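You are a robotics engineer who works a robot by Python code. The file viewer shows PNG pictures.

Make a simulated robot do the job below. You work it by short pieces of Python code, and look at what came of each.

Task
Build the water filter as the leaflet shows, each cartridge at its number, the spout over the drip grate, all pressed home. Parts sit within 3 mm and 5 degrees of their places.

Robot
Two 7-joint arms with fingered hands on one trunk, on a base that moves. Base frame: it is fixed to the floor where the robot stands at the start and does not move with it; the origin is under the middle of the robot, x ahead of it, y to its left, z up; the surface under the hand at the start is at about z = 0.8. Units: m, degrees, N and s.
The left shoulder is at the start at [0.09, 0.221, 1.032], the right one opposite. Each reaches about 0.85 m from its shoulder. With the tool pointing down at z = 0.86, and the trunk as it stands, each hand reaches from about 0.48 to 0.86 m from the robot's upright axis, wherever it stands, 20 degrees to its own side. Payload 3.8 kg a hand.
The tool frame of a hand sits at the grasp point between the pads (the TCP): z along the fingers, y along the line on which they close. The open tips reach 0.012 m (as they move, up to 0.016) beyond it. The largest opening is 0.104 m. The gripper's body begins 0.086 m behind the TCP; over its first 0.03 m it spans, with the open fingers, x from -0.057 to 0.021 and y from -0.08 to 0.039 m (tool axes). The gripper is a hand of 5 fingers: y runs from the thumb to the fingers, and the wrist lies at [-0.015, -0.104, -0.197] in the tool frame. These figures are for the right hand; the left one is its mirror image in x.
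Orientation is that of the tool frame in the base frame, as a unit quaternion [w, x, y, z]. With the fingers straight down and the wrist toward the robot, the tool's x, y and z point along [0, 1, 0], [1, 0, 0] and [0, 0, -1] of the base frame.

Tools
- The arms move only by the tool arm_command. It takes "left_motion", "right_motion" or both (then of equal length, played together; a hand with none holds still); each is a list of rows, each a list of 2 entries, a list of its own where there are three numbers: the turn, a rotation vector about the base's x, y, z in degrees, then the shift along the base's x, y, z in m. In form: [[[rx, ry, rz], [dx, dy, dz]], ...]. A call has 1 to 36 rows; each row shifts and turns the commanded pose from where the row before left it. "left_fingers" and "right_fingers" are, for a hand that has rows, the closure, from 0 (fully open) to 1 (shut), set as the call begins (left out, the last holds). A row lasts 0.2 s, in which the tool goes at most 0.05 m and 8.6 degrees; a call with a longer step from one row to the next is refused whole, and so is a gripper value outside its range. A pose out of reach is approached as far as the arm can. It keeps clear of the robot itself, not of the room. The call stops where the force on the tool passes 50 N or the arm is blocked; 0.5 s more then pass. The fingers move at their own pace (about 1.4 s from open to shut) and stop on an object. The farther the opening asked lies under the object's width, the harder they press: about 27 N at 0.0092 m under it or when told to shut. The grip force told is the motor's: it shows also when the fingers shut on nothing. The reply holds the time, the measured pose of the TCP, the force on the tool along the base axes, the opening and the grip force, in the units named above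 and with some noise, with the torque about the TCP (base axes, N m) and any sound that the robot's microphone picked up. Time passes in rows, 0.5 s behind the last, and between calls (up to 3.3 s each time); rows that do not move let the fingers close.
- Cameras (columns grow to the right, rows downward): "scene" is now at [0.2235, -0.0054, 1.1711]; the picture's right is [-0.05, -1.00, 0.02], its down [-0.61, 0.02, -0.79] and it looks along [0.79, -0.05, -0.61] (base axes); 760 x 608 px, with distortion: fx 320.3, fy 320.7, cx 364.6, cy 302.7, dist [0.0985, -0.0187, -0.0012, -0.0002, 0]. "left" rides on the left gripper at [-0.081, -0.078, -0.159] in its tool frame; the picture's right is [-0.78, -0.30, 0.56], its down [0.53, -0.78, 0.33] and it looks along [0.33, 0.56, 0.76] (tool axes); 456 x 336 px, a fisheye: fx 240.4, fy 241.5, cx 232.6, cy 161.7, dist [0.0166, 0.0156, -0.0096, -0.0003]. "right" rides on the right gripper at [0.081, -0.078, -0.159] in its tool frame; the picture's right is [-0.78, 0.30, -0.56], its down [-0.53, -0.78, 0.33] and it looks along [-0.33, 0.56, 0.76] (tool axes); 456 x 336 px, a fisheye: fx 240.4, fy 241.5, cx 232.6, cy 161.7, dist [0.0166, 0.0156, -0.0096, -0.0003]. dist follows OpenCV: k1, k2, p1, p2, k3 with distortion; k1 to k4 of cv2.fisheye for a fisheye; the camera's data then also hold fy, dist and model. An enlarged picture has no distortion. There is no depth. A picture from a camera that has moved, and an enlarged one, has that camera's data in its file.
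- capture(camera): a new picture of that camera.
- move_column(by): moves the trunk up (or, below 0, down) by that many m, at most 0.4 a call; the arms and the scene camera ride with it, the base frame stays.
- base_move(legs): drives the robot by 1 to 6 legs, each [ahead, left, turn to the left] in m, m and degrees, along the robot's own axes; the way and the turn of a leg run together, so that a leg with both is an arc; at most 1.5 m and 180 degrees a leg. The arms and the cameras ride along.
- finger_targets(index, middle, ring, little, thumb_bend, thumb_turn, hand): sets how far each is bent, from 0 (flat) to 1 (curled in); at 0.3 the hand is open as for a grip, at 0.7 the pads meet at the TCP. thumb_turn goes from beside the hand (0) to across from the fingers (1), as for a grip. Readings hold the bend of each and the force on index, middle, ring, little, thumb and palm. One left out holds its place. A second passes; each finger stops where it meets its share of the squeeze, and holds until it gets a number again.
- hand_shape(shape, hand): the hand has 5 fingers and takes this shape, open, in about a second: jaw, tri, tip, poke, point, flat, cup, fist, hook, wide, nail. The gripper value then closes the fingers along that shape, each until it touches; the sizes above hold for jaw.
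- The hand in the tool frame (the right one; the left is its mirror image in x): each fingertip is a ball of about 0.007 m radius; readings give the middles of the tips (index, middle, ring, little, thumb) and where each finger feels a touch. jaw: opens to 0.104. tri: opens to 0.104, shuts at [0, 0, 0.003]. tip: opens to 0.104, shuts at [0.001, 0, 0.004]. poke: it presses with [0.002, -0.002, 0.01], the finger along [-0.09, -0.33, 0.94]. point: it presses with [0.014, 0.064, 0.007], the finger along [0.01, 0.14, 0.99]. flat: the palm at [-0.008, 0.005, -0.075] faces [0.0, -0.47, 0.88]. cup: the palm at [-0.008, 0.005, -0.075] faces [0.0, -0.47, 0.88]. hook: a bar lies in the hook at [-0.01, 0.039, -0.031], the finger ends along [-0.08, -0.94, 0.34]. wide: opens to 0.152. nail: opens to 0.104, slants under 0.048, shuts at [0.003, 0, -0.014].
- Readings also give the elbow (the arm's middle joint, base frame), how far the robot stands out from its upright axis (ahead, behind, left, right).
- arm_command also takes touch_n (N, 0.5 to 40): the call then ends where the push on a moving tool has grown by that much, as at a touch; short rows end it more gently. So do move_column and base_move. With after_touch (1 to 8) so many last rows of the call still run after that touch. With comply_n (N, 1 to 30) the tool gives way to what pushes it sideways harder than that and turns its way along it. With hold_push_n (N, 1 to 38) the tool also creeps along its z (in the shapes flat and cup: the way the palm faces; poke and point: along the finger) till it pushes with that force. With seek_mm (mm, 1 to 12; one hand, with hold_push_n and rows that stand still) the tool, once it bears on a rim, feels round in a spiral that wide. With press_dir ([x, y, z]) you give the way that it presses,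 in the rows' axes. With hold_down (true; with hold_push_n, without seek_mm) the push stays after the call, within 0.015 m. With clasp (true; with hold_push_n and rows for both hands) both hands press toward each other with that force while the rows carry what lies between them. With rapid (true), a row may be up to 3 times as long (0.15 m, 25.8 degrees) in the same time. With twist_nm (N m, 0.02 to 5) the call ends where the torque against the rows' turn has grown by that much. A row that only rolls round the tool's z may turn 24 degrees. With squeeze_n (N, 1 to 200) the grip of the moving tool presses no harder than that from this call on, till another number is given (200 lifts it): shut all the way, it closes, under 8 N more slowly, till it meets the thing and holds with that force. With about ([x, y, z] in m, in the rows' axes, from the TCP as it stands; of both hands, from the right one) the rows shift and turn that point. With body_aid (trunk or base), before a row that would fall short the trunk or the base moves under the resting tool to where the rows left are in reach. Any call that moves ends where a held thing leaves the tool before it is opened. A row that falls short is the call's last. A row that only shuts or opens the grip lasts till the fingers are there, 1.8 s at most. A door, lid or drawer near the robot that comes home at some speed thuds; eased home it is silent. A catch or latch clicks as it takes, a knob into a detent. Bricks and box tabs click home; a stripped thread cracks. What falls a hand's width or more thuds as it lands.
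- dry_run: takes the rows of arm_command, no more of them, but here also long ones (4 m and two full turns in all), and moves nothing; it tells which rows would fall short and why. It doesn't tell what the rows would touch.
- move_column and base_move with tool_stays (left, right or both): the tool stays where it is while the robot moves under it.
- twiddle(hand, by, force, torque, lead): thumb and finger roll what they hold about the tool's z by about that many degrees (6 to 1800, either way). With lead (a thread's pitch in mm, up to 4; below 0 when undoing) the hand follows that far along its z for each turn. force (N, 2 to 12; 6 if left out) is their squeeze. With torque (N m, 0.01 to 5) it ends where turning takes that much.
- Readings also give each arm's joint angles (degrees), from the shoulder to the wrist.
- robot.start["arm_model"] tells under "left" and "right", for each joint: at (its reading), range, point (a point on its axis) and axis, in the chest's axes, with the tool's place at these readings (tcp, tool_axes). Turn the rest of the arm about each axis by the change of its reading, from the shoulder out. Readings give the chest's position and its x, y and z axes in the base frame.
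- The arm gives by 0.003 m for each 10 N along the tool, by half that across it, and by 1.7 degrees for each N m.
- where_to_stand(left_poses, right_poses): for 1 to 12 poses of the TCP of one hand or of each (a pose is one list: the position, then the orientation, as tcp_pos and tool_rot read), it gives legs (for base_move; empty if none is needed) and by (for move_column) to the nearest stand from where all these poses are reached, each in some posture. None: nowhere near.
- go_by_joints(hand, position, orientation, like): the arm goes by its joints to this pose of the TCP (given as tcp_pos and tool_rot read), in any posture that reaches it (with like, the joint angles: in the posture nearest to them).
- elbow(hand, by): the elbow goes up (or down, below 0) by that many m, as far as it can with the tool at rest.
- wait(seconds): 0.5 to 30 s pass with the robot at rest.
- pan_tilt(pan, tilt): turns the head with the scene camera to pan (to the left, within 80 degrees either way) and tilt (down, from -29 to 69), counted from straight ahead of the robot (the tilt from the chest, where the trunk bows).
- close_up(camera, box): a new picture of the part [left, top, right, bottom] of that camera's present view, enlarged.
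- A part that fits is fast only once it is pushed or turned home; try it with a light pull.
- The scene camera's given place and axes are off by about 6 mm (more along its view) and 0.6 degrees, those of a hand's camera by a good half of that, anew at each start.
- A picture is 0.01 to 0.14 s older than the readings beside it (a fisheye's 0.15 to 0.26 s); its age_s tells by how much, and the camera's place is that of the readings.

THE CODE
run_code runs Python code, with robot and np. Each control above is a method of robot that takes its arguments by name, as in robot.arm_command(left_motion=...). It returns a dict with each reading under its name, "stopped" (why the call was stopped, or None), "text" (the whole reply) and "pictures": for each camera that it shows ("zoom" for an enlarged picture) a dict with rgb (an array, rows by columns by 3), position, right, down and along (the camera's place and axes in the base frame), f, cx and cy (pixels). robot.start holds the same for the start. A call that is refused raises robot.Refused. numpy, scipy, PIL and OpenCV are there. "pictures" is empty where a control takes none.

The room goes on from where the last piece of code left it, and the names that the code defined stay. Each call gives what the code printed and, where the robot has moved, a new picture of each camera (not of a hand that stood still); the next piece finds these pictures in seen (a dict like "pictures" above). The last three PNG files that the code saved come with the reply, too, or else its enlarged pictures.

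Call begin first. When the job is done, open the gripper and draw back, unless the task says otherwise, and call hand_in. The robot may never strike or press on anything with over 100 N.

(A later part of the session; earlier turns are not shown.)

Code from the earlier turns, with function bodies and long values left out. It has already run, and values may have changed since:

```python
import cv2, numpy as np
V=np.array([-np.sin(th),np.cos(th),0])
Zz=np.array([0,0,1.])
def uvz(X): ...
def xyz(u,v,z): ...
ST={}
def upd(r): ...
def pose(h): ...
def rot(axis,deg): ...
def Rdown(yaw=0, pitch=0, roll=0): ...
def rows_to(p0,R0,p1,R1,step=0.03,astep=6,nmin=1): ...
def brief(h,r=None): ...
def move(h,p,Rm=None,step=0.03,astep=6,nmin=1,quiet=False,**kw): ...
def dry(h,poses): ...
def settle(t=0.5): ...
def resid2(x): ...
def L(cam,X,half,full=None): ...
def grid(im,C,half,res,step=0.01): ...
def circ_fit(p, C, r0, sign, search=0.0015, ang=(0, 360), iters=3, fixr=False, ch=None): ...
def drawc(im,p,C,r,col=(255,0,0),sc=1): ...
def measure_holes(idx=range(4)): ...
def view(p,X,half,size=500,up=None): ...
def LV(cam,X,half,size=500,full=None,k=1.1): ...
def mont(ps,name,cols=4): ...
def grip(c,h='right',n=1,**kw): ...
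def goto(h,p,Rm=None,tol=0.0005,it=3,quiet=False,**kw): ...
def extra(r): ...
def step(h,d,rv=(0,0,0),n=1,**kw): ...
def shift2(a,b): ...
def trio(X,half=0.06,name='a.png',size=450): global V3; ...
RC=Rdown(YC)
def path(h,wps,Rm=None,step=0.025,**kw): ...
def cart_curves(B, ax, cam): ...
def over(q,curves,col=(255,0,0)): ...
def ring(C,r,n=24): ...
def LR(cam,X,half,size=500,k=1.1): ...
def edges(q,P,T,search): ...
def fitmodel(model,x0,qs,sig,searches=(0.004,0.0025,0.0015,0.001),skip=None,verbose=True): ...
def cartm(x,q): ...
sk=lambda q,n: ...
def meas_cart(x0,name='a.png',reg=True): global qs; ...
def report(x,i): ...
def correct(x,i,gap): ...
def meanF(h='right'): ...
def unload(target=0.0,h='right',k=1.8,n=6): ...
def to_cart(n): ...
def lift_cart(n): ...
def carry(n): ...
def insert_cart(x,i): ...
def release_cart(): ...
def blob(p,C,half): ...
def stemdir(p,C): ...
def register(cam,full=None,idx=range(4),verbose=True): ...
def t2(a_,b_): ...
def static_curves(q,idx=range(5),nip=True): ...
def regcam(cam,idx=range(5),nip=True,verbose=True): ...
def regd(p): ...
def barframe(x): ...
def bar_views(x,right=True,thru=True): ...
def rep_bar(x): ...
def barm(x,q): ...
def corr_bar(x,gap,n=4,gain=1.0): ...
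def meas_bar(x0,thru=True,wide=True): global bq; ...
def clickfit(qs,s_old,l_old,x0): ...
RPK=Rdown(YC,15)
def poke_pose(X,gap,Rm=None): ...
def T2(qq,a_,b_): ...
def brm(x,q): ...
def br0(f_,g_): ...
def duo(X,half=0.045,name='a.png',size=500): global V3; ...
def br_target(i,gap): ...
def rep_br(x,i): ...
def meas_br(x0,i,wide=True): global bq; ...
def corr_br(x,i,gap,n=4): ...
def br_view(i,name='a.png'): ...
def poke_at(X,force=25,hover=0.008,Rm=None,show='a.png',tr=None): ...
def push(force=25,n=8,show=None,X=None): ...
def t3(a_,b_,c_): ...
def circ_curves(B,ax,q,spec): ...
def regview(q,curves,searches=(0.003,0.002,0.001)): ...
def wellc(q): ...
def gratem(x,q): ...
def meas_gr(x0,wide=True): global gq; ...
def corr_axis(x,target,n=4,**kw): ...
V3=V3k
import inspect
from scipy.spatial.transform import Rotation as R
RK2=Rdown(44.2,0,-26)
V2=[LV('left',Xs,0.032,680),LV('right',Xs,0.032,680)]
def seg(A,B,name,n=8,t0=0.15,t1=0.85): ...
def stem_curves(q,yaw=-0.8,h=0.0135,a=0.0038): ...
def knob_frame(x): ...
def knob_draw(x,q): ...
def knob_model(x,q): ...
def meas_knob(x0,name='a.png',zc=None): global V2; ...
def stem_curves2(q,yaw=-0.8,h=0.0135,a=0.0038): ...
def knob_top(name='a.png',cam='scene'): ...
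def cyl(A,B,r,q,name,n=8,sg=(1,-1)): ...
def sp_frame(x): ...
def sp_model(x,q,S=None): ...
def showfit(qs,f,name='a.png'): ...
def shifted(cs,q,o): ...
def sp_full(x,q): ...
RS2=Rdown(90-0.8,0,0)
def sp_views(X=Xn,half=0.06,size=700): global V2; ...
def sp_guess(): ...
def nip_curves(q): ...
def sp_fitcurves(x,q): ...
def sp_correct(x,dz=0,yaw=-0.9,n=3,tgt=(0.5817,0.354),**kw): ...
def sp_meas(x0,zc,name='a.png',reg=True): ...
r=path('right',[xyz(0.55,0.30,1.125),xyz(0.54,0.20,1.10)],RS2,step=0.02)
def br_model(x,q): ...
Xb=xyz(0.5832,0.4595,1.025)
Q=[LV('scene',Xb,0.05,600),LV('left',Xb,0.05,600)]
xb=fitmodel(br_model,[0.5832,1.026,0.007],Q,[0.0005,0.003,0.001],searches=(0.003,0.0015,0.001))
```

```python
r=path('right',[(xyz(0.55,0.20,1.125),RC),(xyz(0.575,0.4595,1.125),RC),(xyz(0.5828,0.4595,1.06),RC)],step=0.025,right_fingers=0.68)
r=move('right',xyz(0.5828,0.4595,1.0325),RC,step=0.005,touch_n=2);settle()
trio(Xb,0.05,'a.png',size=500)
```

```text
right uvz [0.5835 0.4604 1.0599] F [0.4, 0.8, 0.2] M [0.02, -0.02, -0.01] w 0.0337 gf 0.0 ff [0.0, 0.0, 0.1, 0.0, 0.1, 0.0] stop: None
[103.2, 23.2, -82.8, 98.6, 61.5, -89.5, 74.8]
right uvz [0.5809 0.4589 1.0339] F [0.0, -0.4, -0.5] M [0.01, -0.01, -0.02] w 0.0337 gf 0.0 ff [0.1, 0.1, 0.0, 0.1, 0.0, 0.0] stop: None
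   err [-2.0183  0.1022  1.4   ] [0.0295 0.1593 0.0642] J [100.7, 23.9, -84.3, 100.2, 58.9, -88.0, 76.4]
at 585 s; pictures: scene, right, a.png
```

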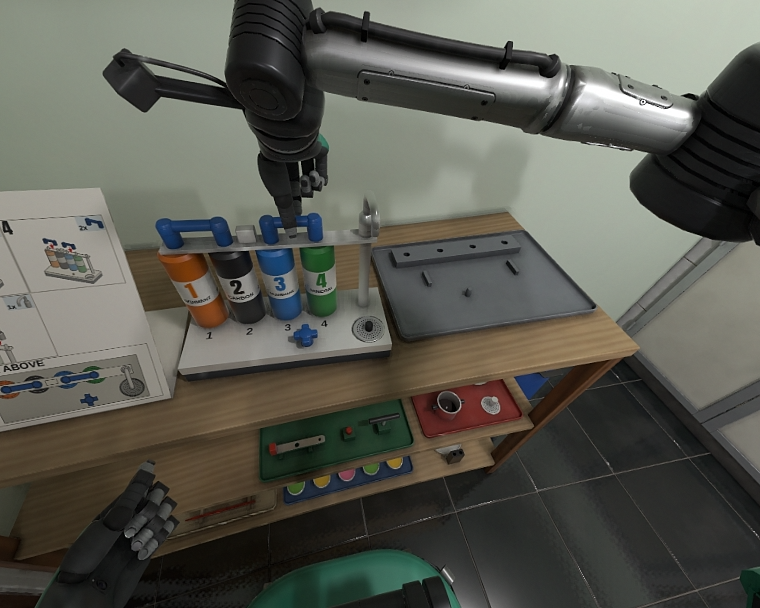

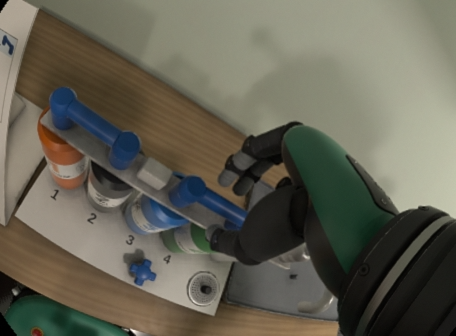

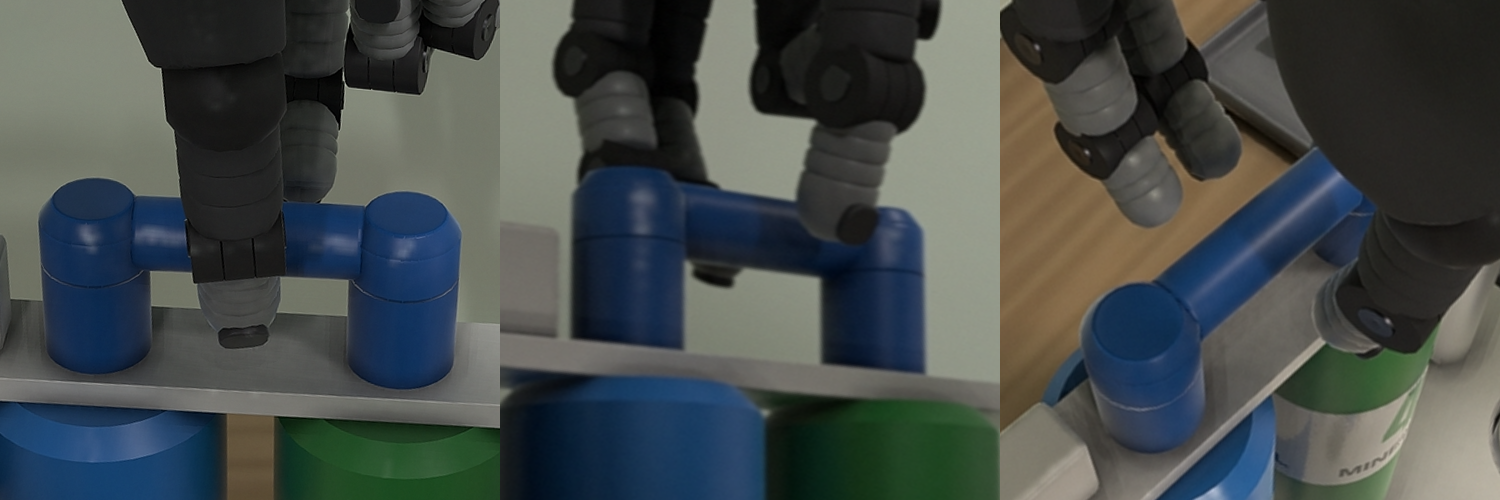

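```python
step('right',xyz(0.0012,0,-0.0012),n=1)
r=grip(0.80,n=2,squeeze_n=7);brief('right')
r=grip(1.0,n=4,squeeze_n=7);brief('right');extra(r);print(meanF())
Q0=[LV('scene',Xb,0.05,600),LV('left',Xb,0.05,600)]
r=step('right',(0,0,0.002),n=5,touch_n=2.5);brief('right');extra(r);print(meanF())
Q1=[LV('scene',Xb,0.05,600),LV('left',Xb,0.05,600)]
mont(Q0+Q1,'a.png',2)
```

```text
right uvz [0.5833 0.4596 1.032 ] F [-1.0, -0.4, -0.6] M [0.01, -0.02, -0.01] w 0.0198 gf 0.1 ff [0.1, 0.0, 0.0, 0.1, 0.1, 0.0] stop: None
right uvz [0.5832 0.4591 1.0315] F [-0.2, 1.1, 0.2] M [-0.01, 0.01, -0.04] w 0.0109 gf 6.8 ff [2.5, 3.5, 0.0, 0.0, 7.0, 0.0] stop: None
  > left_mean force: [-0.06, -0.03, -0.18]
  > right_mean force: [-0.4, -0.14, 0.08]
  > right_touch: [[0.0089, 0.0071, 0.003], [-0.0083, 0.0072, 0.0031], -, -, [0.0001, -0.0081, 0.0028]]
[-0.84  0.34 -0.19]
right uvz [0.5823 0.4589 1.0339] F [-0.1, -0.3, -0.1] M [-0.03, 0.0, 0.02] w 0.0108 gf 7.1 ff [2.7, 3.4, 0.1, 0.1, 6.5, 0.0] stop: None
  > right_touch: [[0.0083, 0.0072, 0.0034], [-0.0077, 0.0076, 0.0038], -, -, [0.0005, -0.008, 0.004]]
[-0.78 -0.07 -0.55]
at 591 s; pictures: scene, right, a.png
```

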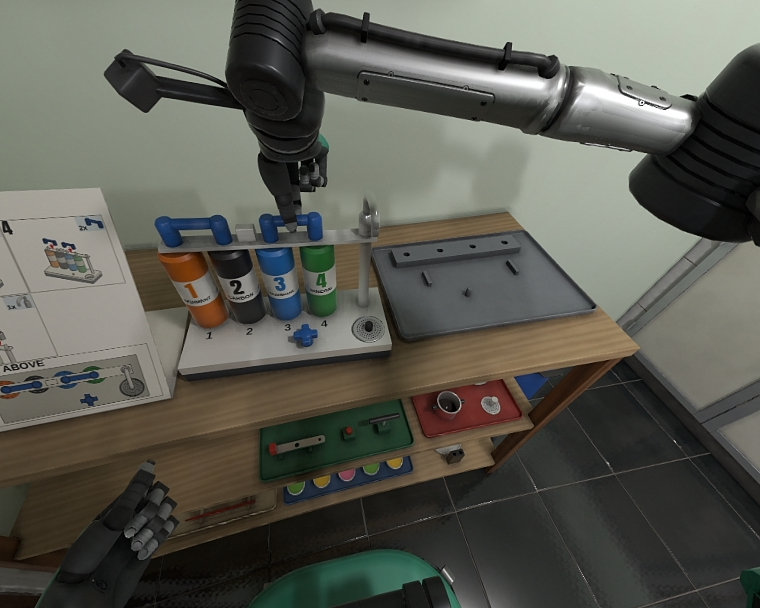

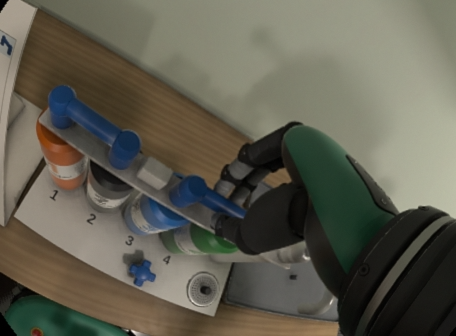

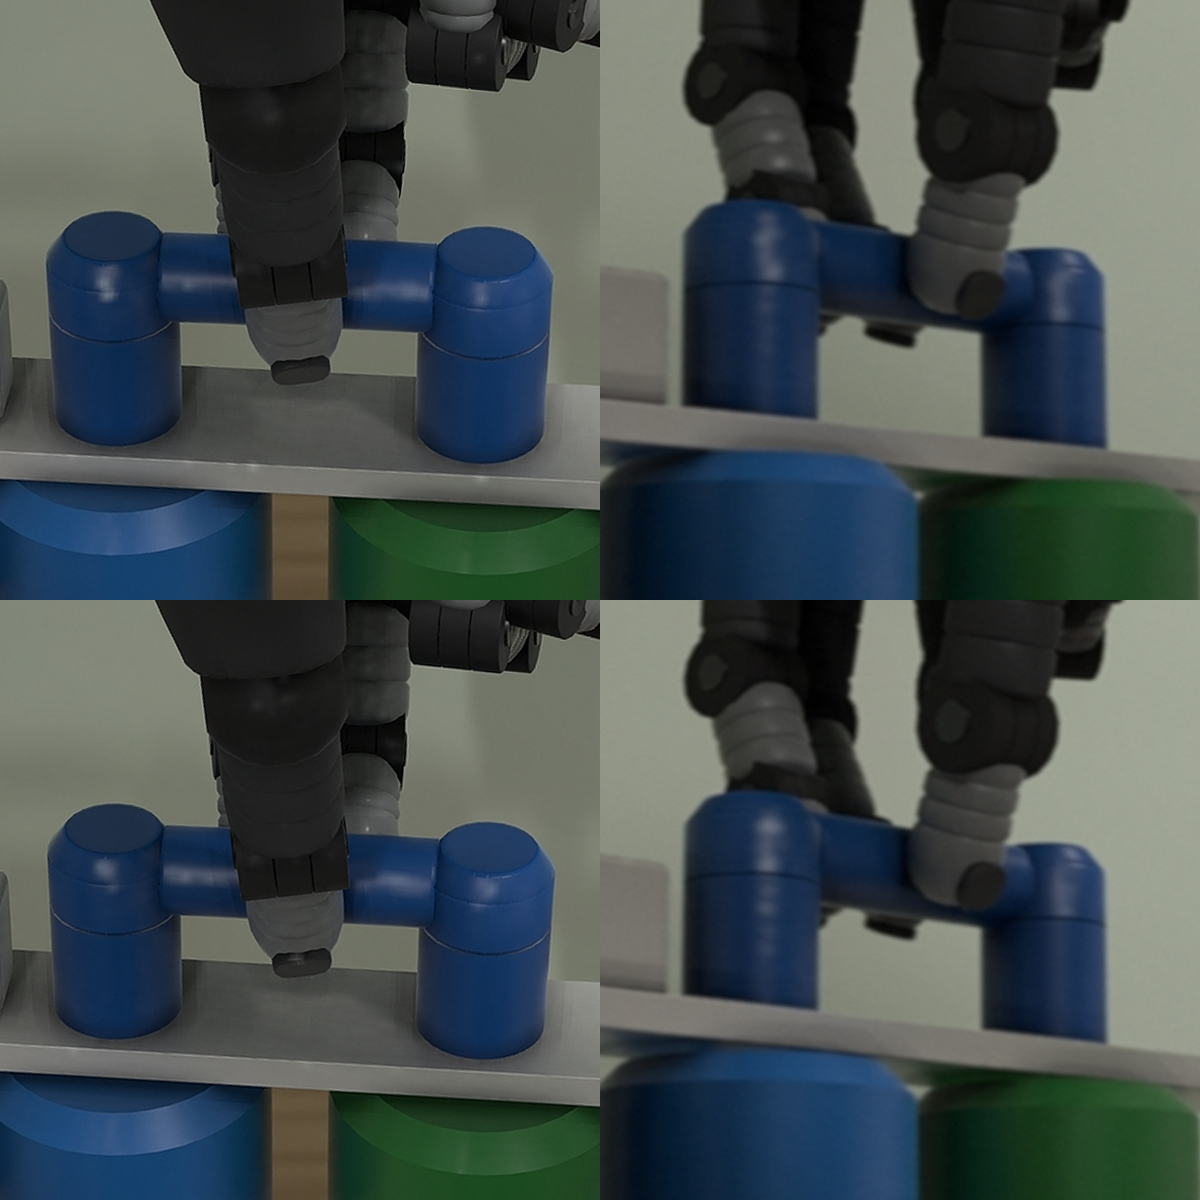

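```python
r=step('right',(0,0,-0.004),n=8,touch_n=2.5);brief('right');extra(r);print(meanF())
r=grip(0.70,n=3);brief('right');extra(r)
r=step('right',(0,0,0.035),n=6,touch_n=3);brief('right');extra(r)
r=path('right',[(xyz(0.575,0.5215,1.085),RPK)],step=0.02)
r=upd(robot.hand_shape(shape='poke',hand='right'));settle()
trio(xyz(0.584,0.5215,1.025),0.06,'a.png',size=500)
```

```text
right uvz [0.5827 0.4591 1.0322] F [-0.5, 0.0, 1.6] M [-0.03, 0.0, 0.0] w 0.0109 gf 6.8 ff [2.9, 3.7, 0.0, 0.0, 6.8, 0.0] stop: stopped in row 8 (right hand): the force on the tool changed by as much as was asked; the commanded pose now lies on the row's line, as far along as the tool got
  > right_touch: [[0.0093, 0.0066, 0.0027], [-0.0081, 0.0072, 0.003], -, -, [-0.0002, -0.0078, 0.0028]]
  > stopped in row 8 (right hand): the force on the tool changed by as much as was asked; the commanded pose now lies on the row's line, as far along as the tool got
[-0.28 -0.44  1.38]
right uvz [0.5828 0.4592 1.0317] F [0.0, -0.6, 0.3] M [0.0, -0.02, 0.01] w 0.0306 gf 0.1 ff [0.1, 0.2, 0.1, 0.0, 0.1, 0.0] stop: None
  > left_mean force: [0.17, 0.08, -0.2]
  > right_mean force: [-0.08, 0.02, 0.39]
right uvz [0.5819 0.4594 1.066 ] F [0.5, 0.8, 0.8] M [0.03, 0.0, -0.01] w 0.0303 gf 0.1 ff [0.0, 0.0, 0.1, 0.1, 0.0, 0.0] stop: None
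right uvz [0.5759 0.5225 1.085 ] F [-0.4, -0.8, 0.4] M [-0.01, 0.02, -0.02] w 0.0303 gf 0.1 ff [0.0, 0.0, 0.0, 0.1, 0.0, 0.0] stop: None
[106.5, 14.1, -85.9, 101.3, 48.0, -92.3, 86.2]
at 601 s; pictures: scene, right, a.png
```

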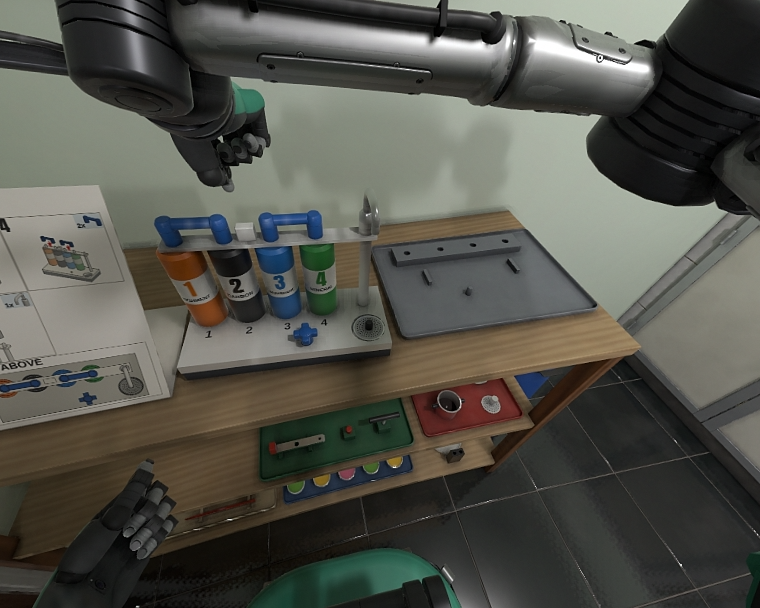

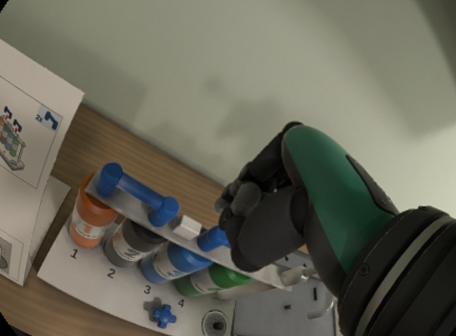

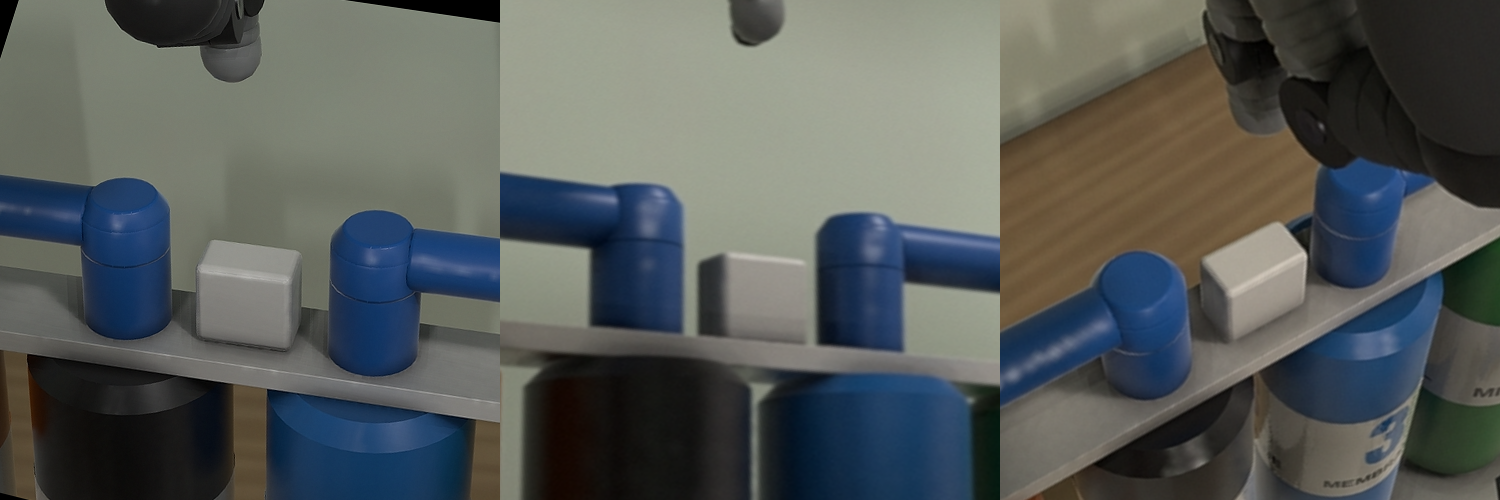

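```python
Xh=T2([V3[0],V3[2]],(250,256),(254,254))
Xh=xyz(0.5837,uvz(Xh)[1],1.022)
T=poke_at(Xh,hover=0.007,tr=1.07);settle()
trio(xyz(0.584,0.5215,1.035),0.05,'a.png',size=500)
```

```text
[0.5828 0.521  1.0241] 0.09
right uvz [0.5819 0.5176 1.0392] F [0.1, 0.1, 1.0] M [0.0, 0.02, 0.04] w 0.0 gf 0.0 ff [0.0, 0.0, 0.0, 0.0, 0.0, 0.1] stop: None
[102.0, 15.1, -89.7, 101.9, 43.6, -88.6, 88.2]
right uvz [0.5817 0.5196 1.0399] F [0.8, -0.3, -0.2] M [-0.03, -0.01, -0.01] w 0.0 gf 0.0 ff [0.1, 0.0, 0.1, 0.0, 0.1, 0.0] stop: None
   err [-0.4  0.5  1.1] [-0.15 -0.28 -0.15] J [102.0, 15.0, -89.8, 102.4, 43.1, -89.3, 89.0]
at 604 s; pictures: scene, right, a.png
```

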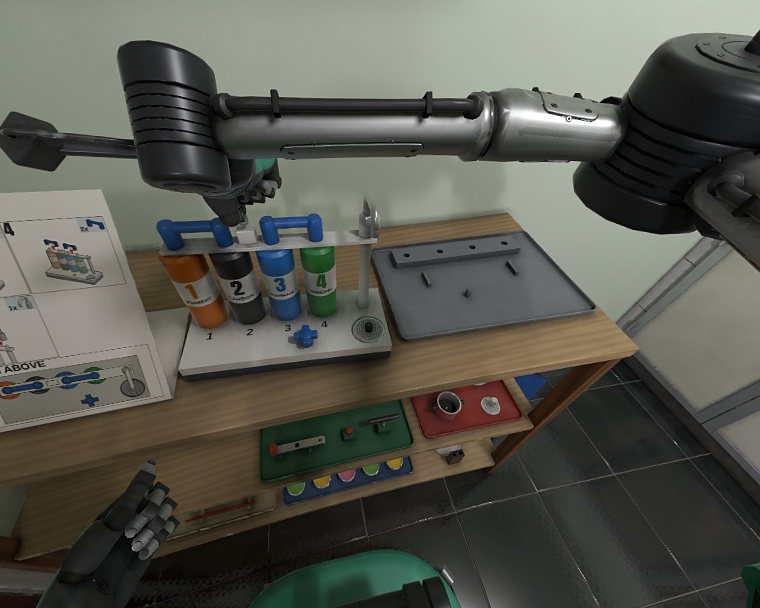

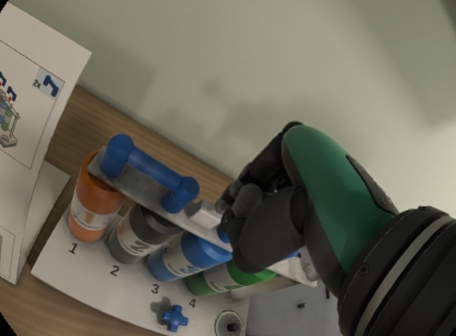

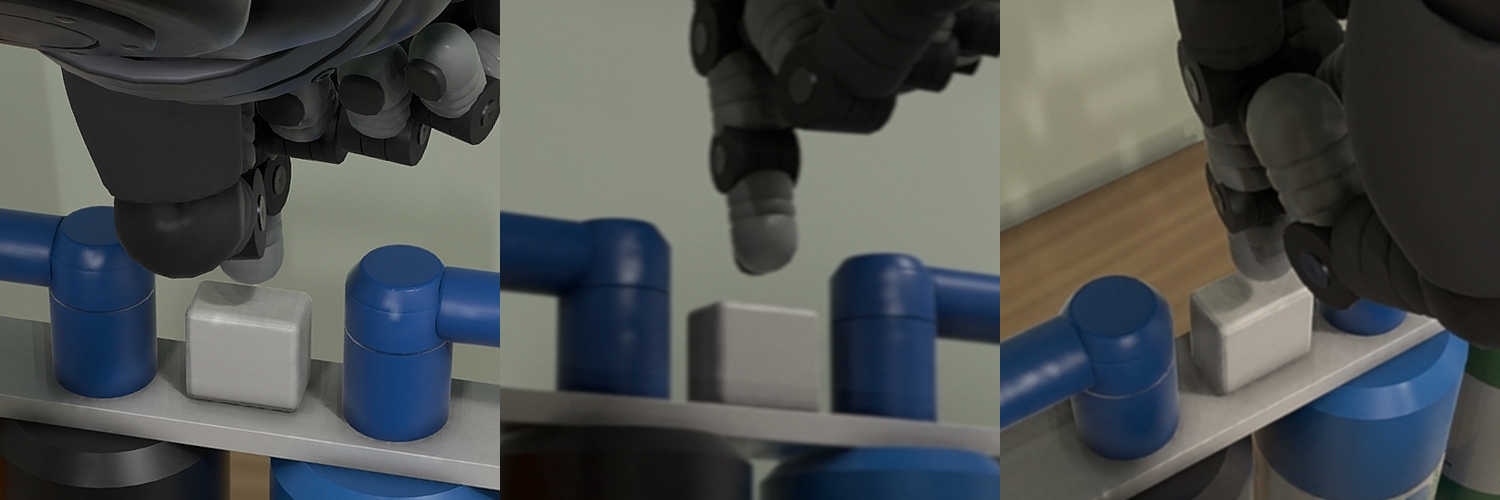

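```python
r=step('right',xyz(0.002,0,0),n=1)
r=step('right',(0,0,-0.014),n=8,touch_n=3);brief('right');extra(r);z0=ST['right_tcp_pos'][2]
if r['stopped']:
    r=step('right',(0,0,0),n=8,hold_push_n=25,press_dir=[0,0,-1]);brief('right');extra(r);print('sank',z0-ST['right_tcp_pos'][2])
trio(xyz(0.584,0.5215,1.025),0.05,'a.png',size=500)
r=step('right',(0,0,0.04),n=6);brief('right');extra(r)
```

```text
right uvz [0.5836 0.5179 1.0333] F [0.1, -0.4, 0.8] M [0.03, 0.0, 0.03] w 0.0 gf 0.0 ff [1.1, 0.0, 0.0, 0.1, 0.0, 0.1] stop: stopped in row 7 (right hand): the force on the tool changed by as much as was asked; the commanded pose now lies on the row's line, as far along as the tool got
  > right_touch: [[0.0042, 0.0026, 0.0108], -, -, -, -]
  > stopped in row 7 (right hand): the force on the tool changed by as much as was asked; the commanded pose now lies on the row's line, as far along as the tool got
right uvz [0.5816 0.5187 1.0306] F [-2.0, -0.1, 23.8] M [0.02, -0.19, -0.03] w 0.0 gf 0.0 ff [24.1, 0.0, 0.0, 0.0, 0.0, 0.1] stop: None
  > left_mean force: [0.04, -0.03, 0.0]
  > right_mean force: [-1.17, -1.19, 19.88]
  > right_touch: [[0.0047, 0.0037, 0.0102], -, -, -, -]
sank 0.0027000000000001467
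right uvz [0.5827 0.5182 1.0555] F [0.0, 0.7, 1.1] M [0.01, 0.0, 0.06] w 0.0 gf 0.1 ff [0.0, 0.0, 0.0, 0.0, 0.1, 0.1] stop: None
at 609 s; pictures: scene, right, a.png
```

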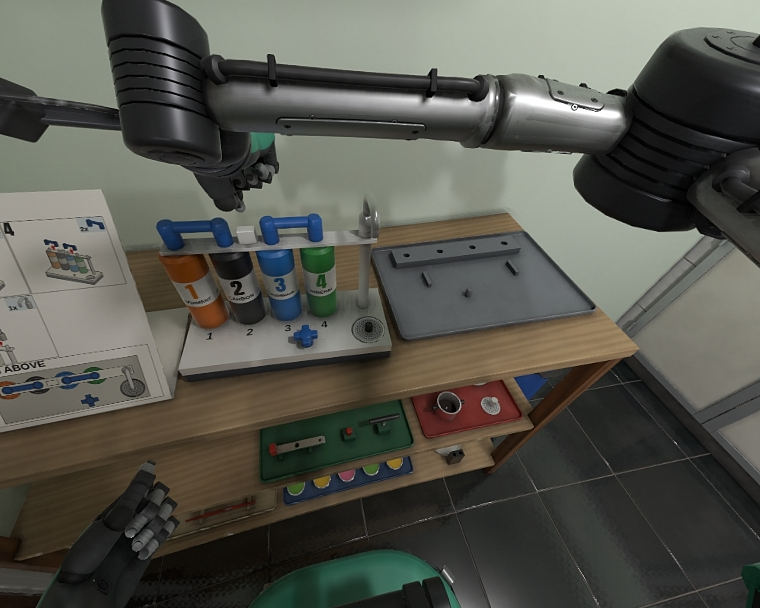

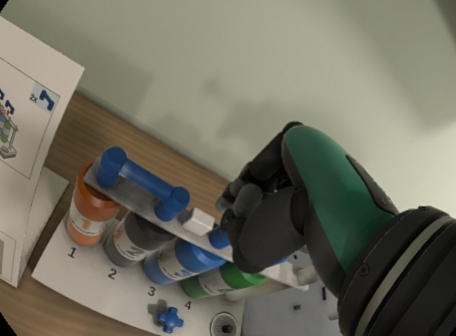

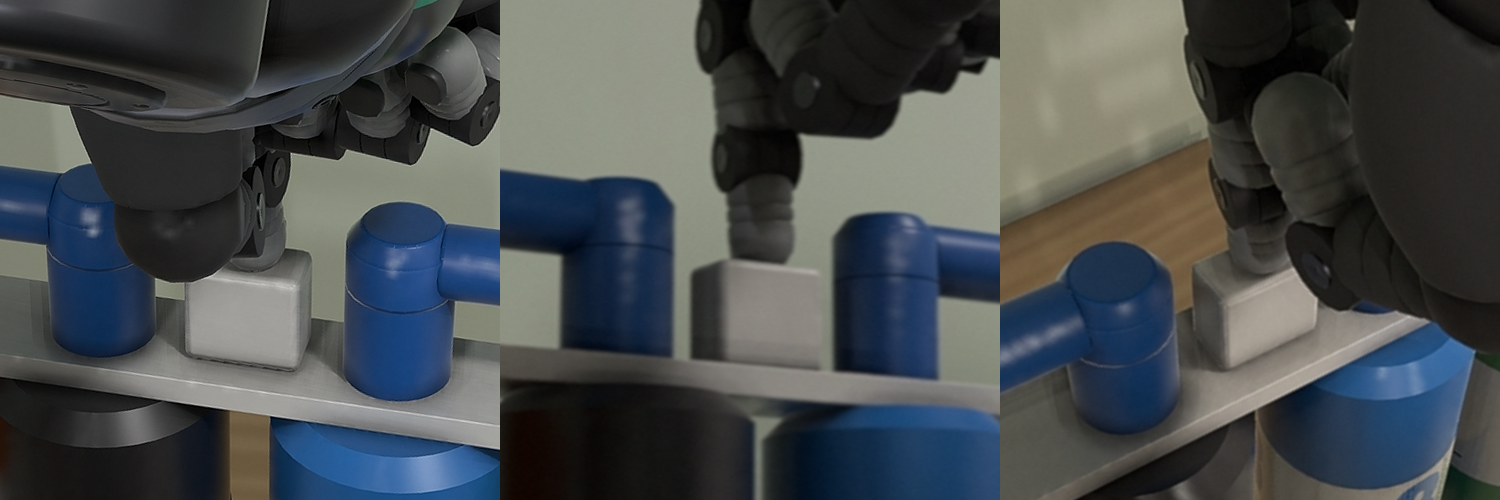

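```python
wp=[(xyz(0.56,0.50,1.075),RPK),(xyz(0.485,0.46,1.04),RPK),(xyz(0.465,0.455,0.93),RPK),(xyz(0.47,0.455,0.92),RK2)]
dry('right',wp)
r=path('right',wp,step=0.025)
r=upd(robot.hand_shape(shape='tip',hand='right'))
r=grip(0.73,n=4);brief('right')
r=path('right',[xyz(0.49,0.461,0.897),xyz(0.5096,0.462,0.892)],RK2,step=0.008)
r=goto('right',xyz(0.5096,0.462,0.885),RK2,it=1,tol=0.0015,step=0.004);settle()
meas_knob([0.5115,0.4607,0.868]);mont(V2,'a.png')
```

```text
every row is in reach
right fingertips at the last pose, as now bent (base frame): [[0.599, 0.265, 0.918], [0.59, 0.274, 0.967], [0.592, 0.263, 0.982], [0.593, 0.255, 0.994], [0.585, 0.284, 0.955]]
right uvz [0.4707 0.4545 0.9216] F [-0.5, 0.5, 0.9] M [0.04, -0.01, 0.01] w 0.0 gf 0.0 ff [0.0, 0.0, 0.1, 0.1, 0.1, 0.0] stop: None
[104.9, 26.8, -108.0, 127.1, 41.6, -76.3, 59.1]
right uvz [0.4707 0.4543 0.9215] F [0.7, 0.0, 0.0] M [-0.02, 0.01, -0.02] w 0.0298 gf 0.0 ff [0.0, 0.0, 0.0, 0.1, 0.0, 0.0] stop: None
right uvz [0.509  0.462  0.8925] F [0.1, -0.1, -0.6] M [-0.01, -0.01, -0.02] w 0.0298 gf 0.0 ff [0.0, 0.0, 0.0, 0.1, 0.1, 0.0] stop: None
[101.2, 24.5, -110.4, 118.0, 38.2, -70.2, 56.6]
   e [-0.6  0.6 -1. ] 0.36
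right uvz [0.5102 0.4627 0.8851] F [0.5, 0.0, 0.8] M [0.01, 0.02, 0.01] w 0.0298 gf 0.0 ff [0.1, 0.1, 0.0, 0.0, 0.0, 0.0] stop: None
   err [0.8 0.5 0.1] [0.17 0.03 0.29] J [100.3, 24.7, -110.7, 117.5, 36.9, -69.4, 57.1]
at 621 s; pictures: scene, right, a.png
```

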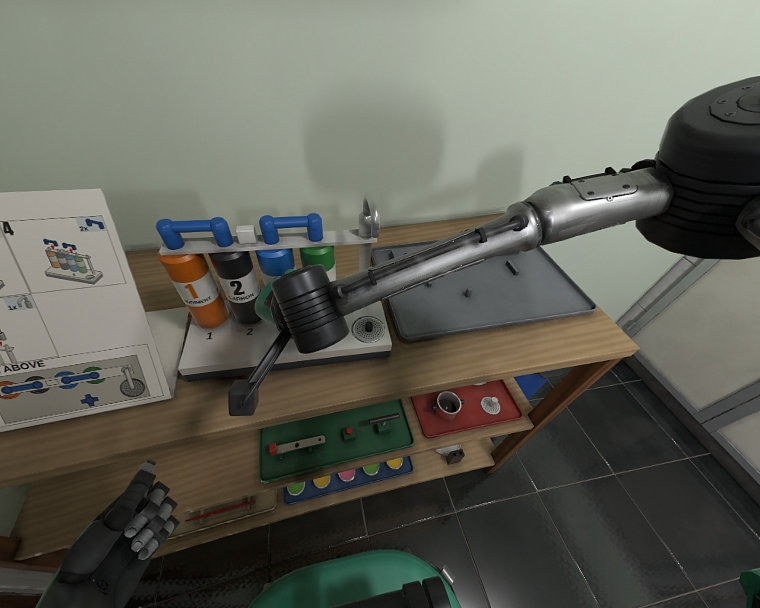

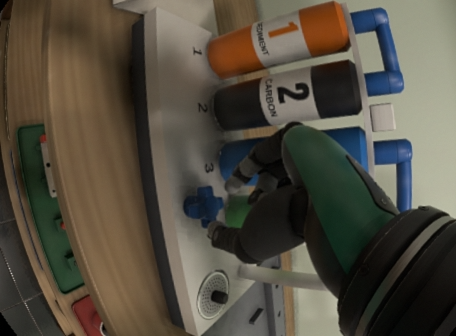

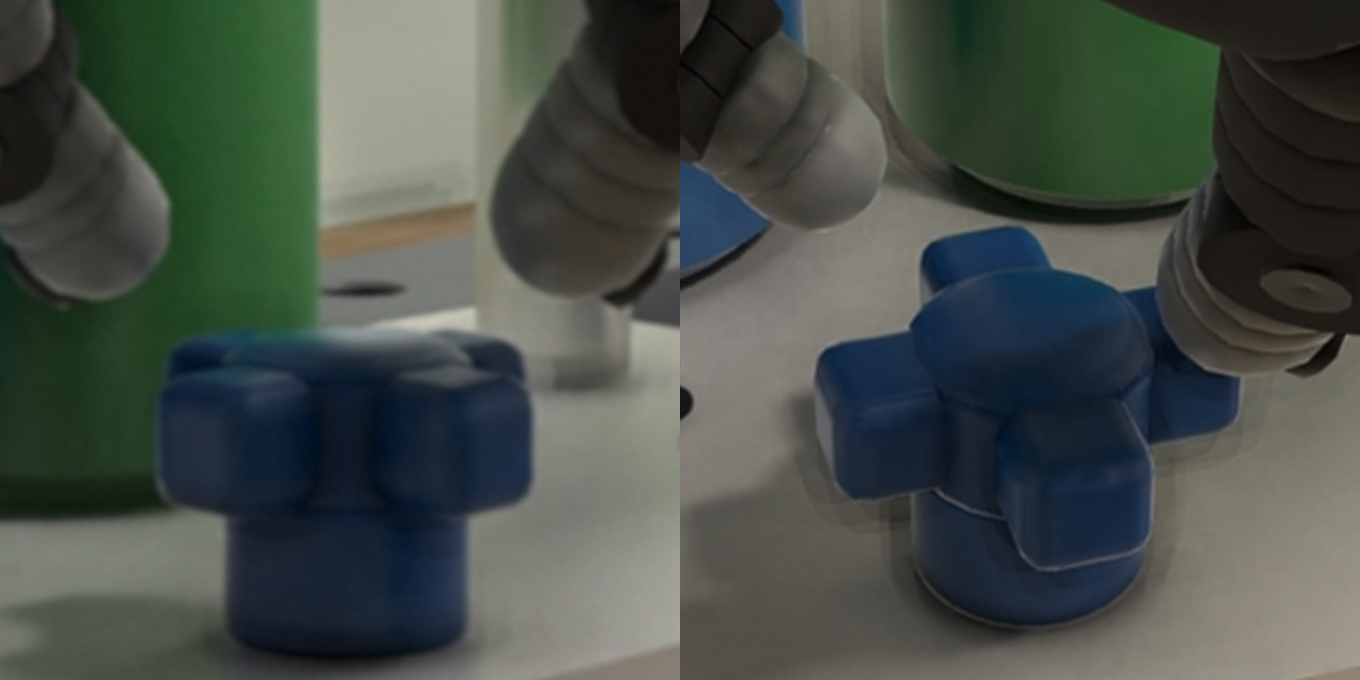

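```python
r=step('right',xyz(-0.001,-0.001,-0.0165),n=6,touch_n=2.5);brief('right');extra(r)
r=grip(1.0,n=4,squeeze_n=7);brief('right');extra(r);print(meanF())
Q0=[LV('left',xyz(0.5115,0.4607,0.858),0.03,600)]
r=step('right',(0,0,0.002),n=5,touch_n=2.5);brief('right');extra(r);print(meanF())
Q0+=[LV('left',xyz(0.5115,0.4607,0.858),0.03,600)]
mont(Q0,'a.png')
```

```text
right uvz [0.5098 0.4603 0.8679] F [0.5, 0.3, -0.2] M [0.01, -0.03, 0.01] w 0.0298 gf 0.0 ff [0.1, 0.0, 0.1, 0.1, 0.0, 0.1] stop: None
right uvz [0.5098 0.4603 0.8675] F [-1.1, 1.0, 0.0] M [0.03, 0.01, 0.01] w 0.0248 gf 3.0 ff [2.2, 0.1, 0.0, 0.1, 2.5, 0.0] stop: None
  > left_mean force: [-0.13, 0.04, -0.09]
  > right_mean force: [-0.49, 0.29, -0.04]
  > right_touch: [[-0.0013, 0.0135, 0.0039], -, -, -, [-0.0014, -0.0132, 0.0029]]
[-0.62  0.62  0.34]
right uvz [0.5095 0.4615 0.8706] F [-1.1, 0.7, -1.6] M [-0.02, 0.03, 0.01] w 0.0218 gf 3.8 ff [2.5, 0.0, 0.0, 0.0, 2.6, 0.0] stop: None
  > right_touch: [[-0.0018, 0.0136, 0.0052], -, -, -, [0.0005, -0.0129, 0.0025]]
[-0.77  0.62 -1.15]
at 627 s; pictures: scene, right, a.png
```

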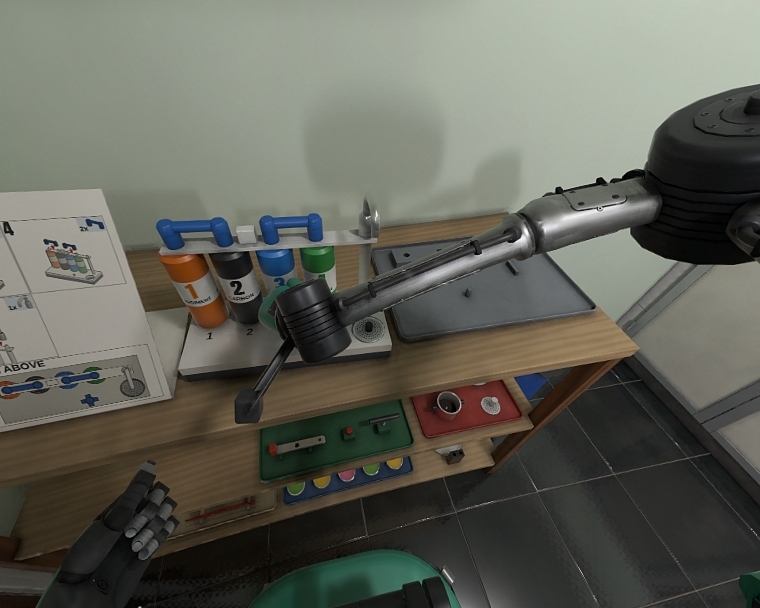

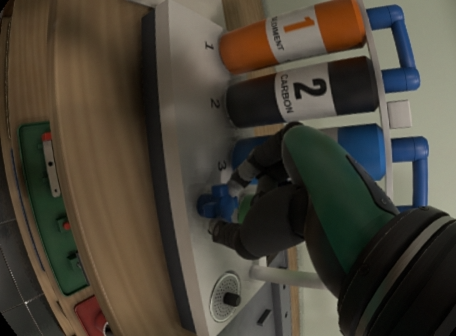

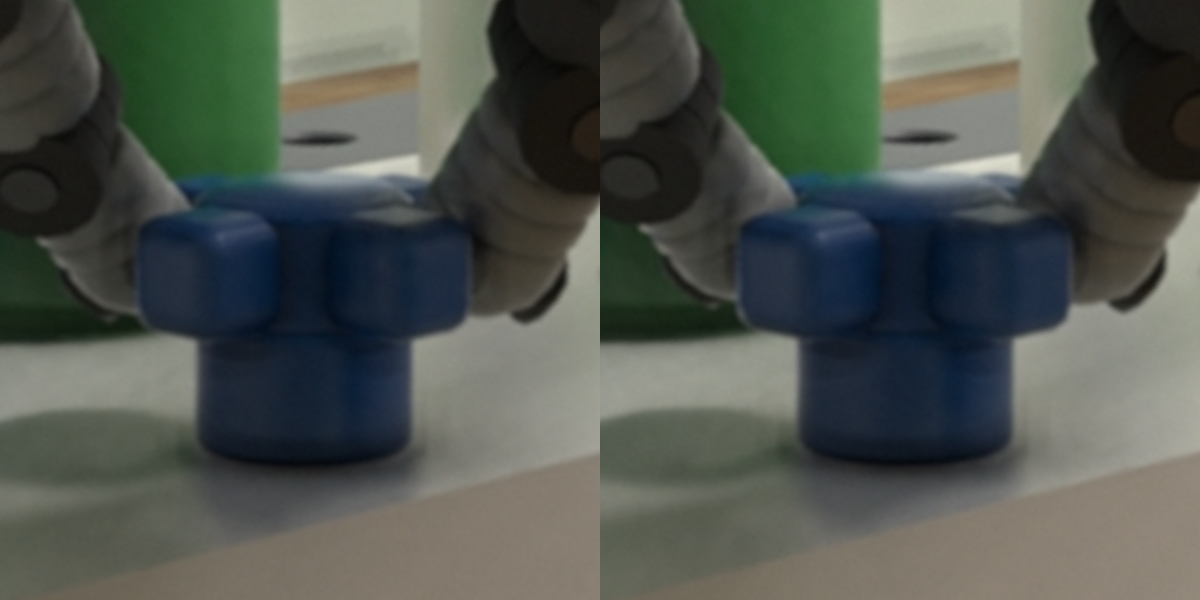

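```python
r=step('right',xyz(0,0.0008,-0.002),n=2)
r=grip(1.0,n=10,squeeze_n=8);brief('right');extra(r);print(meanF())
Q0=[LV('left',xyz(0.5115,0.4607,0.858),0.03,600)]
r=step('right',(0,0,0.0028),n=6,touch_n=3);brief('right');extra(r);print(meanF())
Q0+=[LV('left',xyz(0.5115,0.4607,0.858),0.03,600)]
mont(Q0,'a.png')
```

```text
right uvz [0.5101 0.4611 0.8686] F [0.2, -0.3, 1.0] M [-0.06, 0.0, -0.02] w 0.0201 gf 3.4 ff [2.9, 0.0, 0.0, 0.0, 4.1, 0.0] stop: None
  > left_mean force: [0.22, 0.02, 0.21]
  > right_mean force: [-0.95, 0.1, 1.56]
  > right_touch: [[-0.0002, 0.0119, 0.0039], -, -, -, [-0.0001, -0.0129, 0.0019]]
[-0.86 -0.11  1.6 ]
right uvz [0.5102 0.4612 0.8691] F [-1.4, 0.2, -0.6] M [0.0, 0.01, 0.02] w 0.0206 gf 5.3 ff [3.7, 0.0, 0.0, 0.1, 5.0, 0.1] stop: stopped in row 6 (right hand): the force on the tool changed by as much as was asked; the commanded pose now lies on the row's line, as far along as the tool got
  > right_touch: [[-0.001, 0.012, 0.0047], -, -, -, [-0.0003, -0.0131, 0.002]]
  > stopped in row 6 (right hand): the force on the tool changed by as much as was asked; the commanded pose now lies on the row's line, as far along as the tool got
[-1.06 -0.1  -1.71]
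at 633 s; pictures: scene, a.png
```

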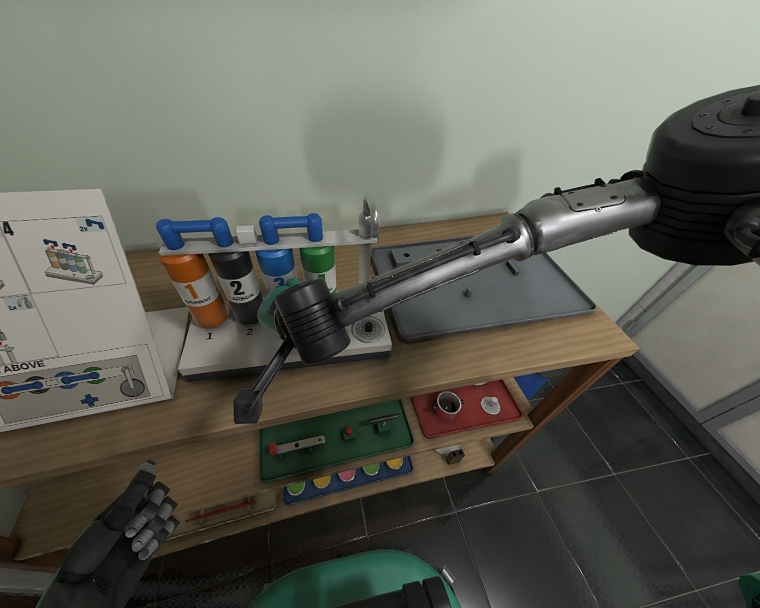

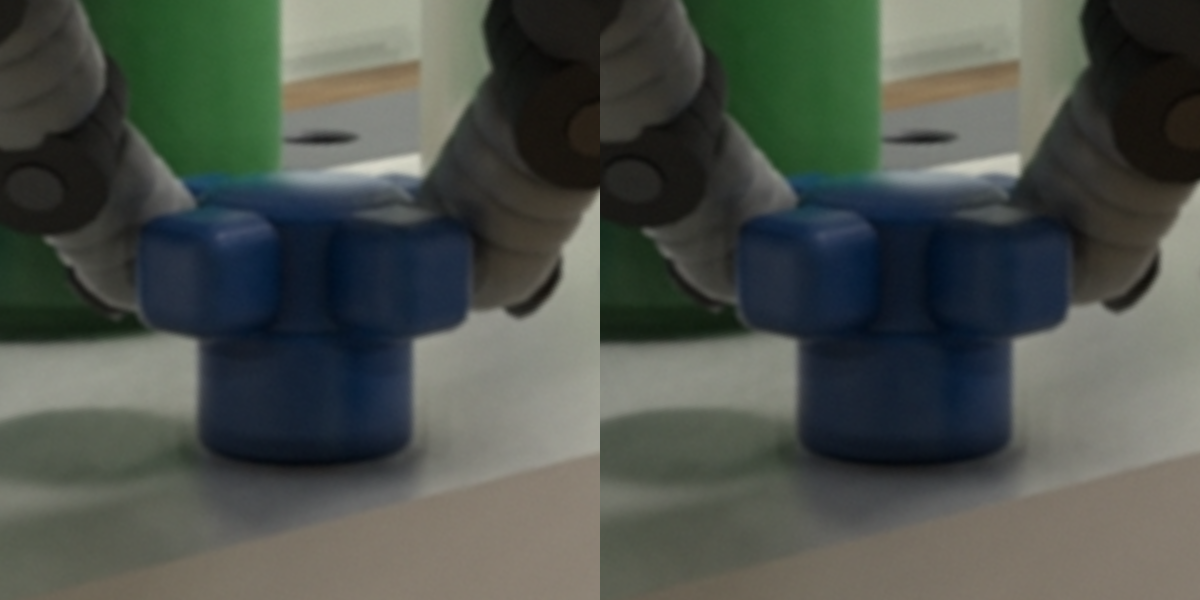

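```python
step('right',(0,0,-0.0008),n=1)
r=grip(0.71,n=4);brief('right')
r=step('right',xyz(-0.002,0,0.026),n=6,touch_n=3);brief('right');extra(r)
wp=[(xyz(0.47,0.45,0.92),RK2),(xyz(0.465,0.30,0.93),Rdown(44.2,0,-15)),(xyz(0.48,0.12,0.99),Rdown(44.2,0,0)),(xyz(0.47,0.0,1.02),Rdown(44.2,0,0))]
dry('right',wp)
for pp,RR in wp: print('cam',uvz(pp+RR@np.array([0.081,-0.078,-0.159])))
```

```text
right uvz [0.5099 0.4617 0.8703] F [-0.3, -0.4, 0.1] M [-0.01, 0.01, 0.0] w 0.0303 gf 0.1 ff [0.0, 0.0, 0.1, 0.0, 0.0, 0.1] stop: None
right uvz [0.5084 0.4606 0.8952] F [0.1, 0.4, -0.4] M [0.04, 0.02, 0.04] w 0.0303 gf 0.0 ff [0.0, 0.0, 0.0, 0.0, 0.1, 0.1] stop: None
every row is in reach
right fingertips at the last pose, as now bent (base frame): [[0.461, -0.152, 1.016], [0.441, -0.171, 1.067], [0.445, -0.187, 1.076], [0.448, -0.197, 1.082], [0.42, -0.171, 1.017]]
cam [0.3147 0.4978 1.0274]
cam [0.3258 0.3312 1.0626]
cam [0.3676 0.1237 1.149 ]
cam [0.3576 0.0037 1.179 ]
at 638 s; pictures: scene, right
```

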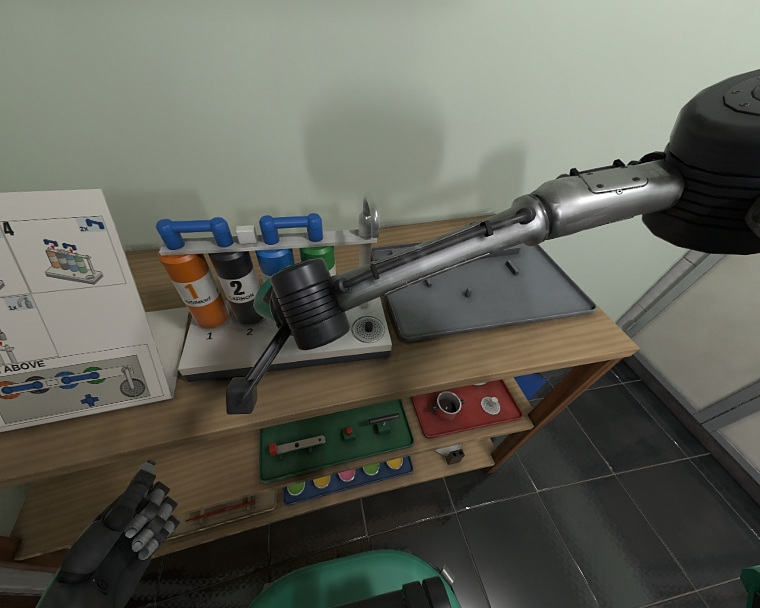

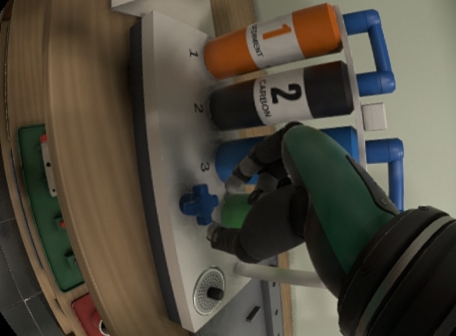

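```python
wp=[(xyz(0.455,0.455,0.905),RK2),(xyz(0.452,0.26,0.905),RK2),(xyz(0.47,0.12,0.98),Rdown(44.2,0,0)),(xyz(0.46,0.0,1.02),Rdown(44.2,0,0))]
p0_,R0_=pose('right');rows=[]
for pp,RR in wp: rows+=rows_to(p0_,R0_,pp,RR,0.05,8);p0_,R0_=pp,RR
t=robot.dry_run(right_motion=rows)['text'];print(t[:300])
if 'every row is in reach' in t:
    r=path('right',wp,step=0.02)
    upd(robot.hand_shape(shape='jaw',hand='right'));settle()
    print(ST['right_gripper_width'])
    Xc=xyz(0.55,0.48,0.94)
    mont([LV('scene',Xc,(0.19,0.15),900),LV('left',Xc,(0.19,0.15),900)],'a.png')
```

```text
right hand would fall short: row 6 (row 6: joint 4 at its end (1 is at the shoulder); short by 0.035 m and 0.0 degrees; another posture of the arm reaches the last pose; with body_aid the robot looks for a place from which the rows are in reach)
right fingertips at the last pose, as now bent (base f
at 638 s; pictures: scene
```

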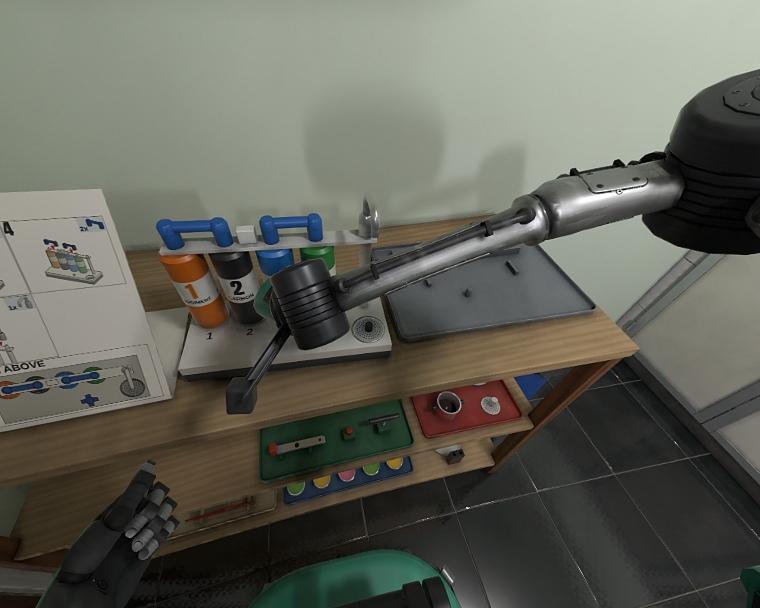

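```python
wp=[(xyz(0.458,0.455,0.905),RK2),(xyz(0.455,0.37,0.905),Rdown(44.2,0,-17)),(xyz(0.46,0.28,0.91),Rdown(44.2,0,-8)),(xyz(0.48,0.12,0.98),Rdown(44.2,0,0)),(xyz(0.47,0.0,1.02),Rdown(44.2,0,0))]
p0_,R0_=pose('right');rows=[];dm=9
from scipy.spatial.transform import Slerp
OB=[xyz(0.5235,0.354,z) for z in (1.04,1.055,1.07)]
for pp,RR in wp:
    rows+=rows_to(p0_,R0_,pp,RR,0.05,8);sl=Slerp([0,1],R.from_matrix([R0_,RR]))
    for t_ in np.linspace(0,1,15):
        pm=p0_+(pp-p0_)*t_;Rm_=sl(t_).as_matrix()
        for o in OB:
            l=Rm_.T@(o-pm);d=np.linalg.norm(np.maximum(0,np.maximum(np.array([-0.058,-0.09,-0.16])-l,l-np.array([0.024,0.05,0.011]))));dm=min(dm,d)
    p0_,R0_=pp,RR
t=robot.dry_run(right_motion=rows)['text'];print(t[:200],'clear',dm)
if 'every row is in reach' in t and dm>0.015:
    r=path('right',wp,step=0.02)
    upd(robot.hand_shape(shape='jaw',hand='right'));settle()
    print(ST['right_gripper_width'])
    Xc=xyz(0.55,0.48,0.94)
    mont([LV('scene',Xc,(0.19,0.15),900),LV('left',Xc,(0.19,0.15),900)],'a.png')
```

```text
every row is in reach
right fingertips at the last pose, as now bent (base frame): [[0.461, -0.153, 1.016], [0.441, -0.171, 1.067], [0.445, -0.187, 1.076], [0.448, -0.197, 1.082], [0.42, -0.171, 1.017 clear 0.01189117073615008
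at 638 s; pictures: scene
```

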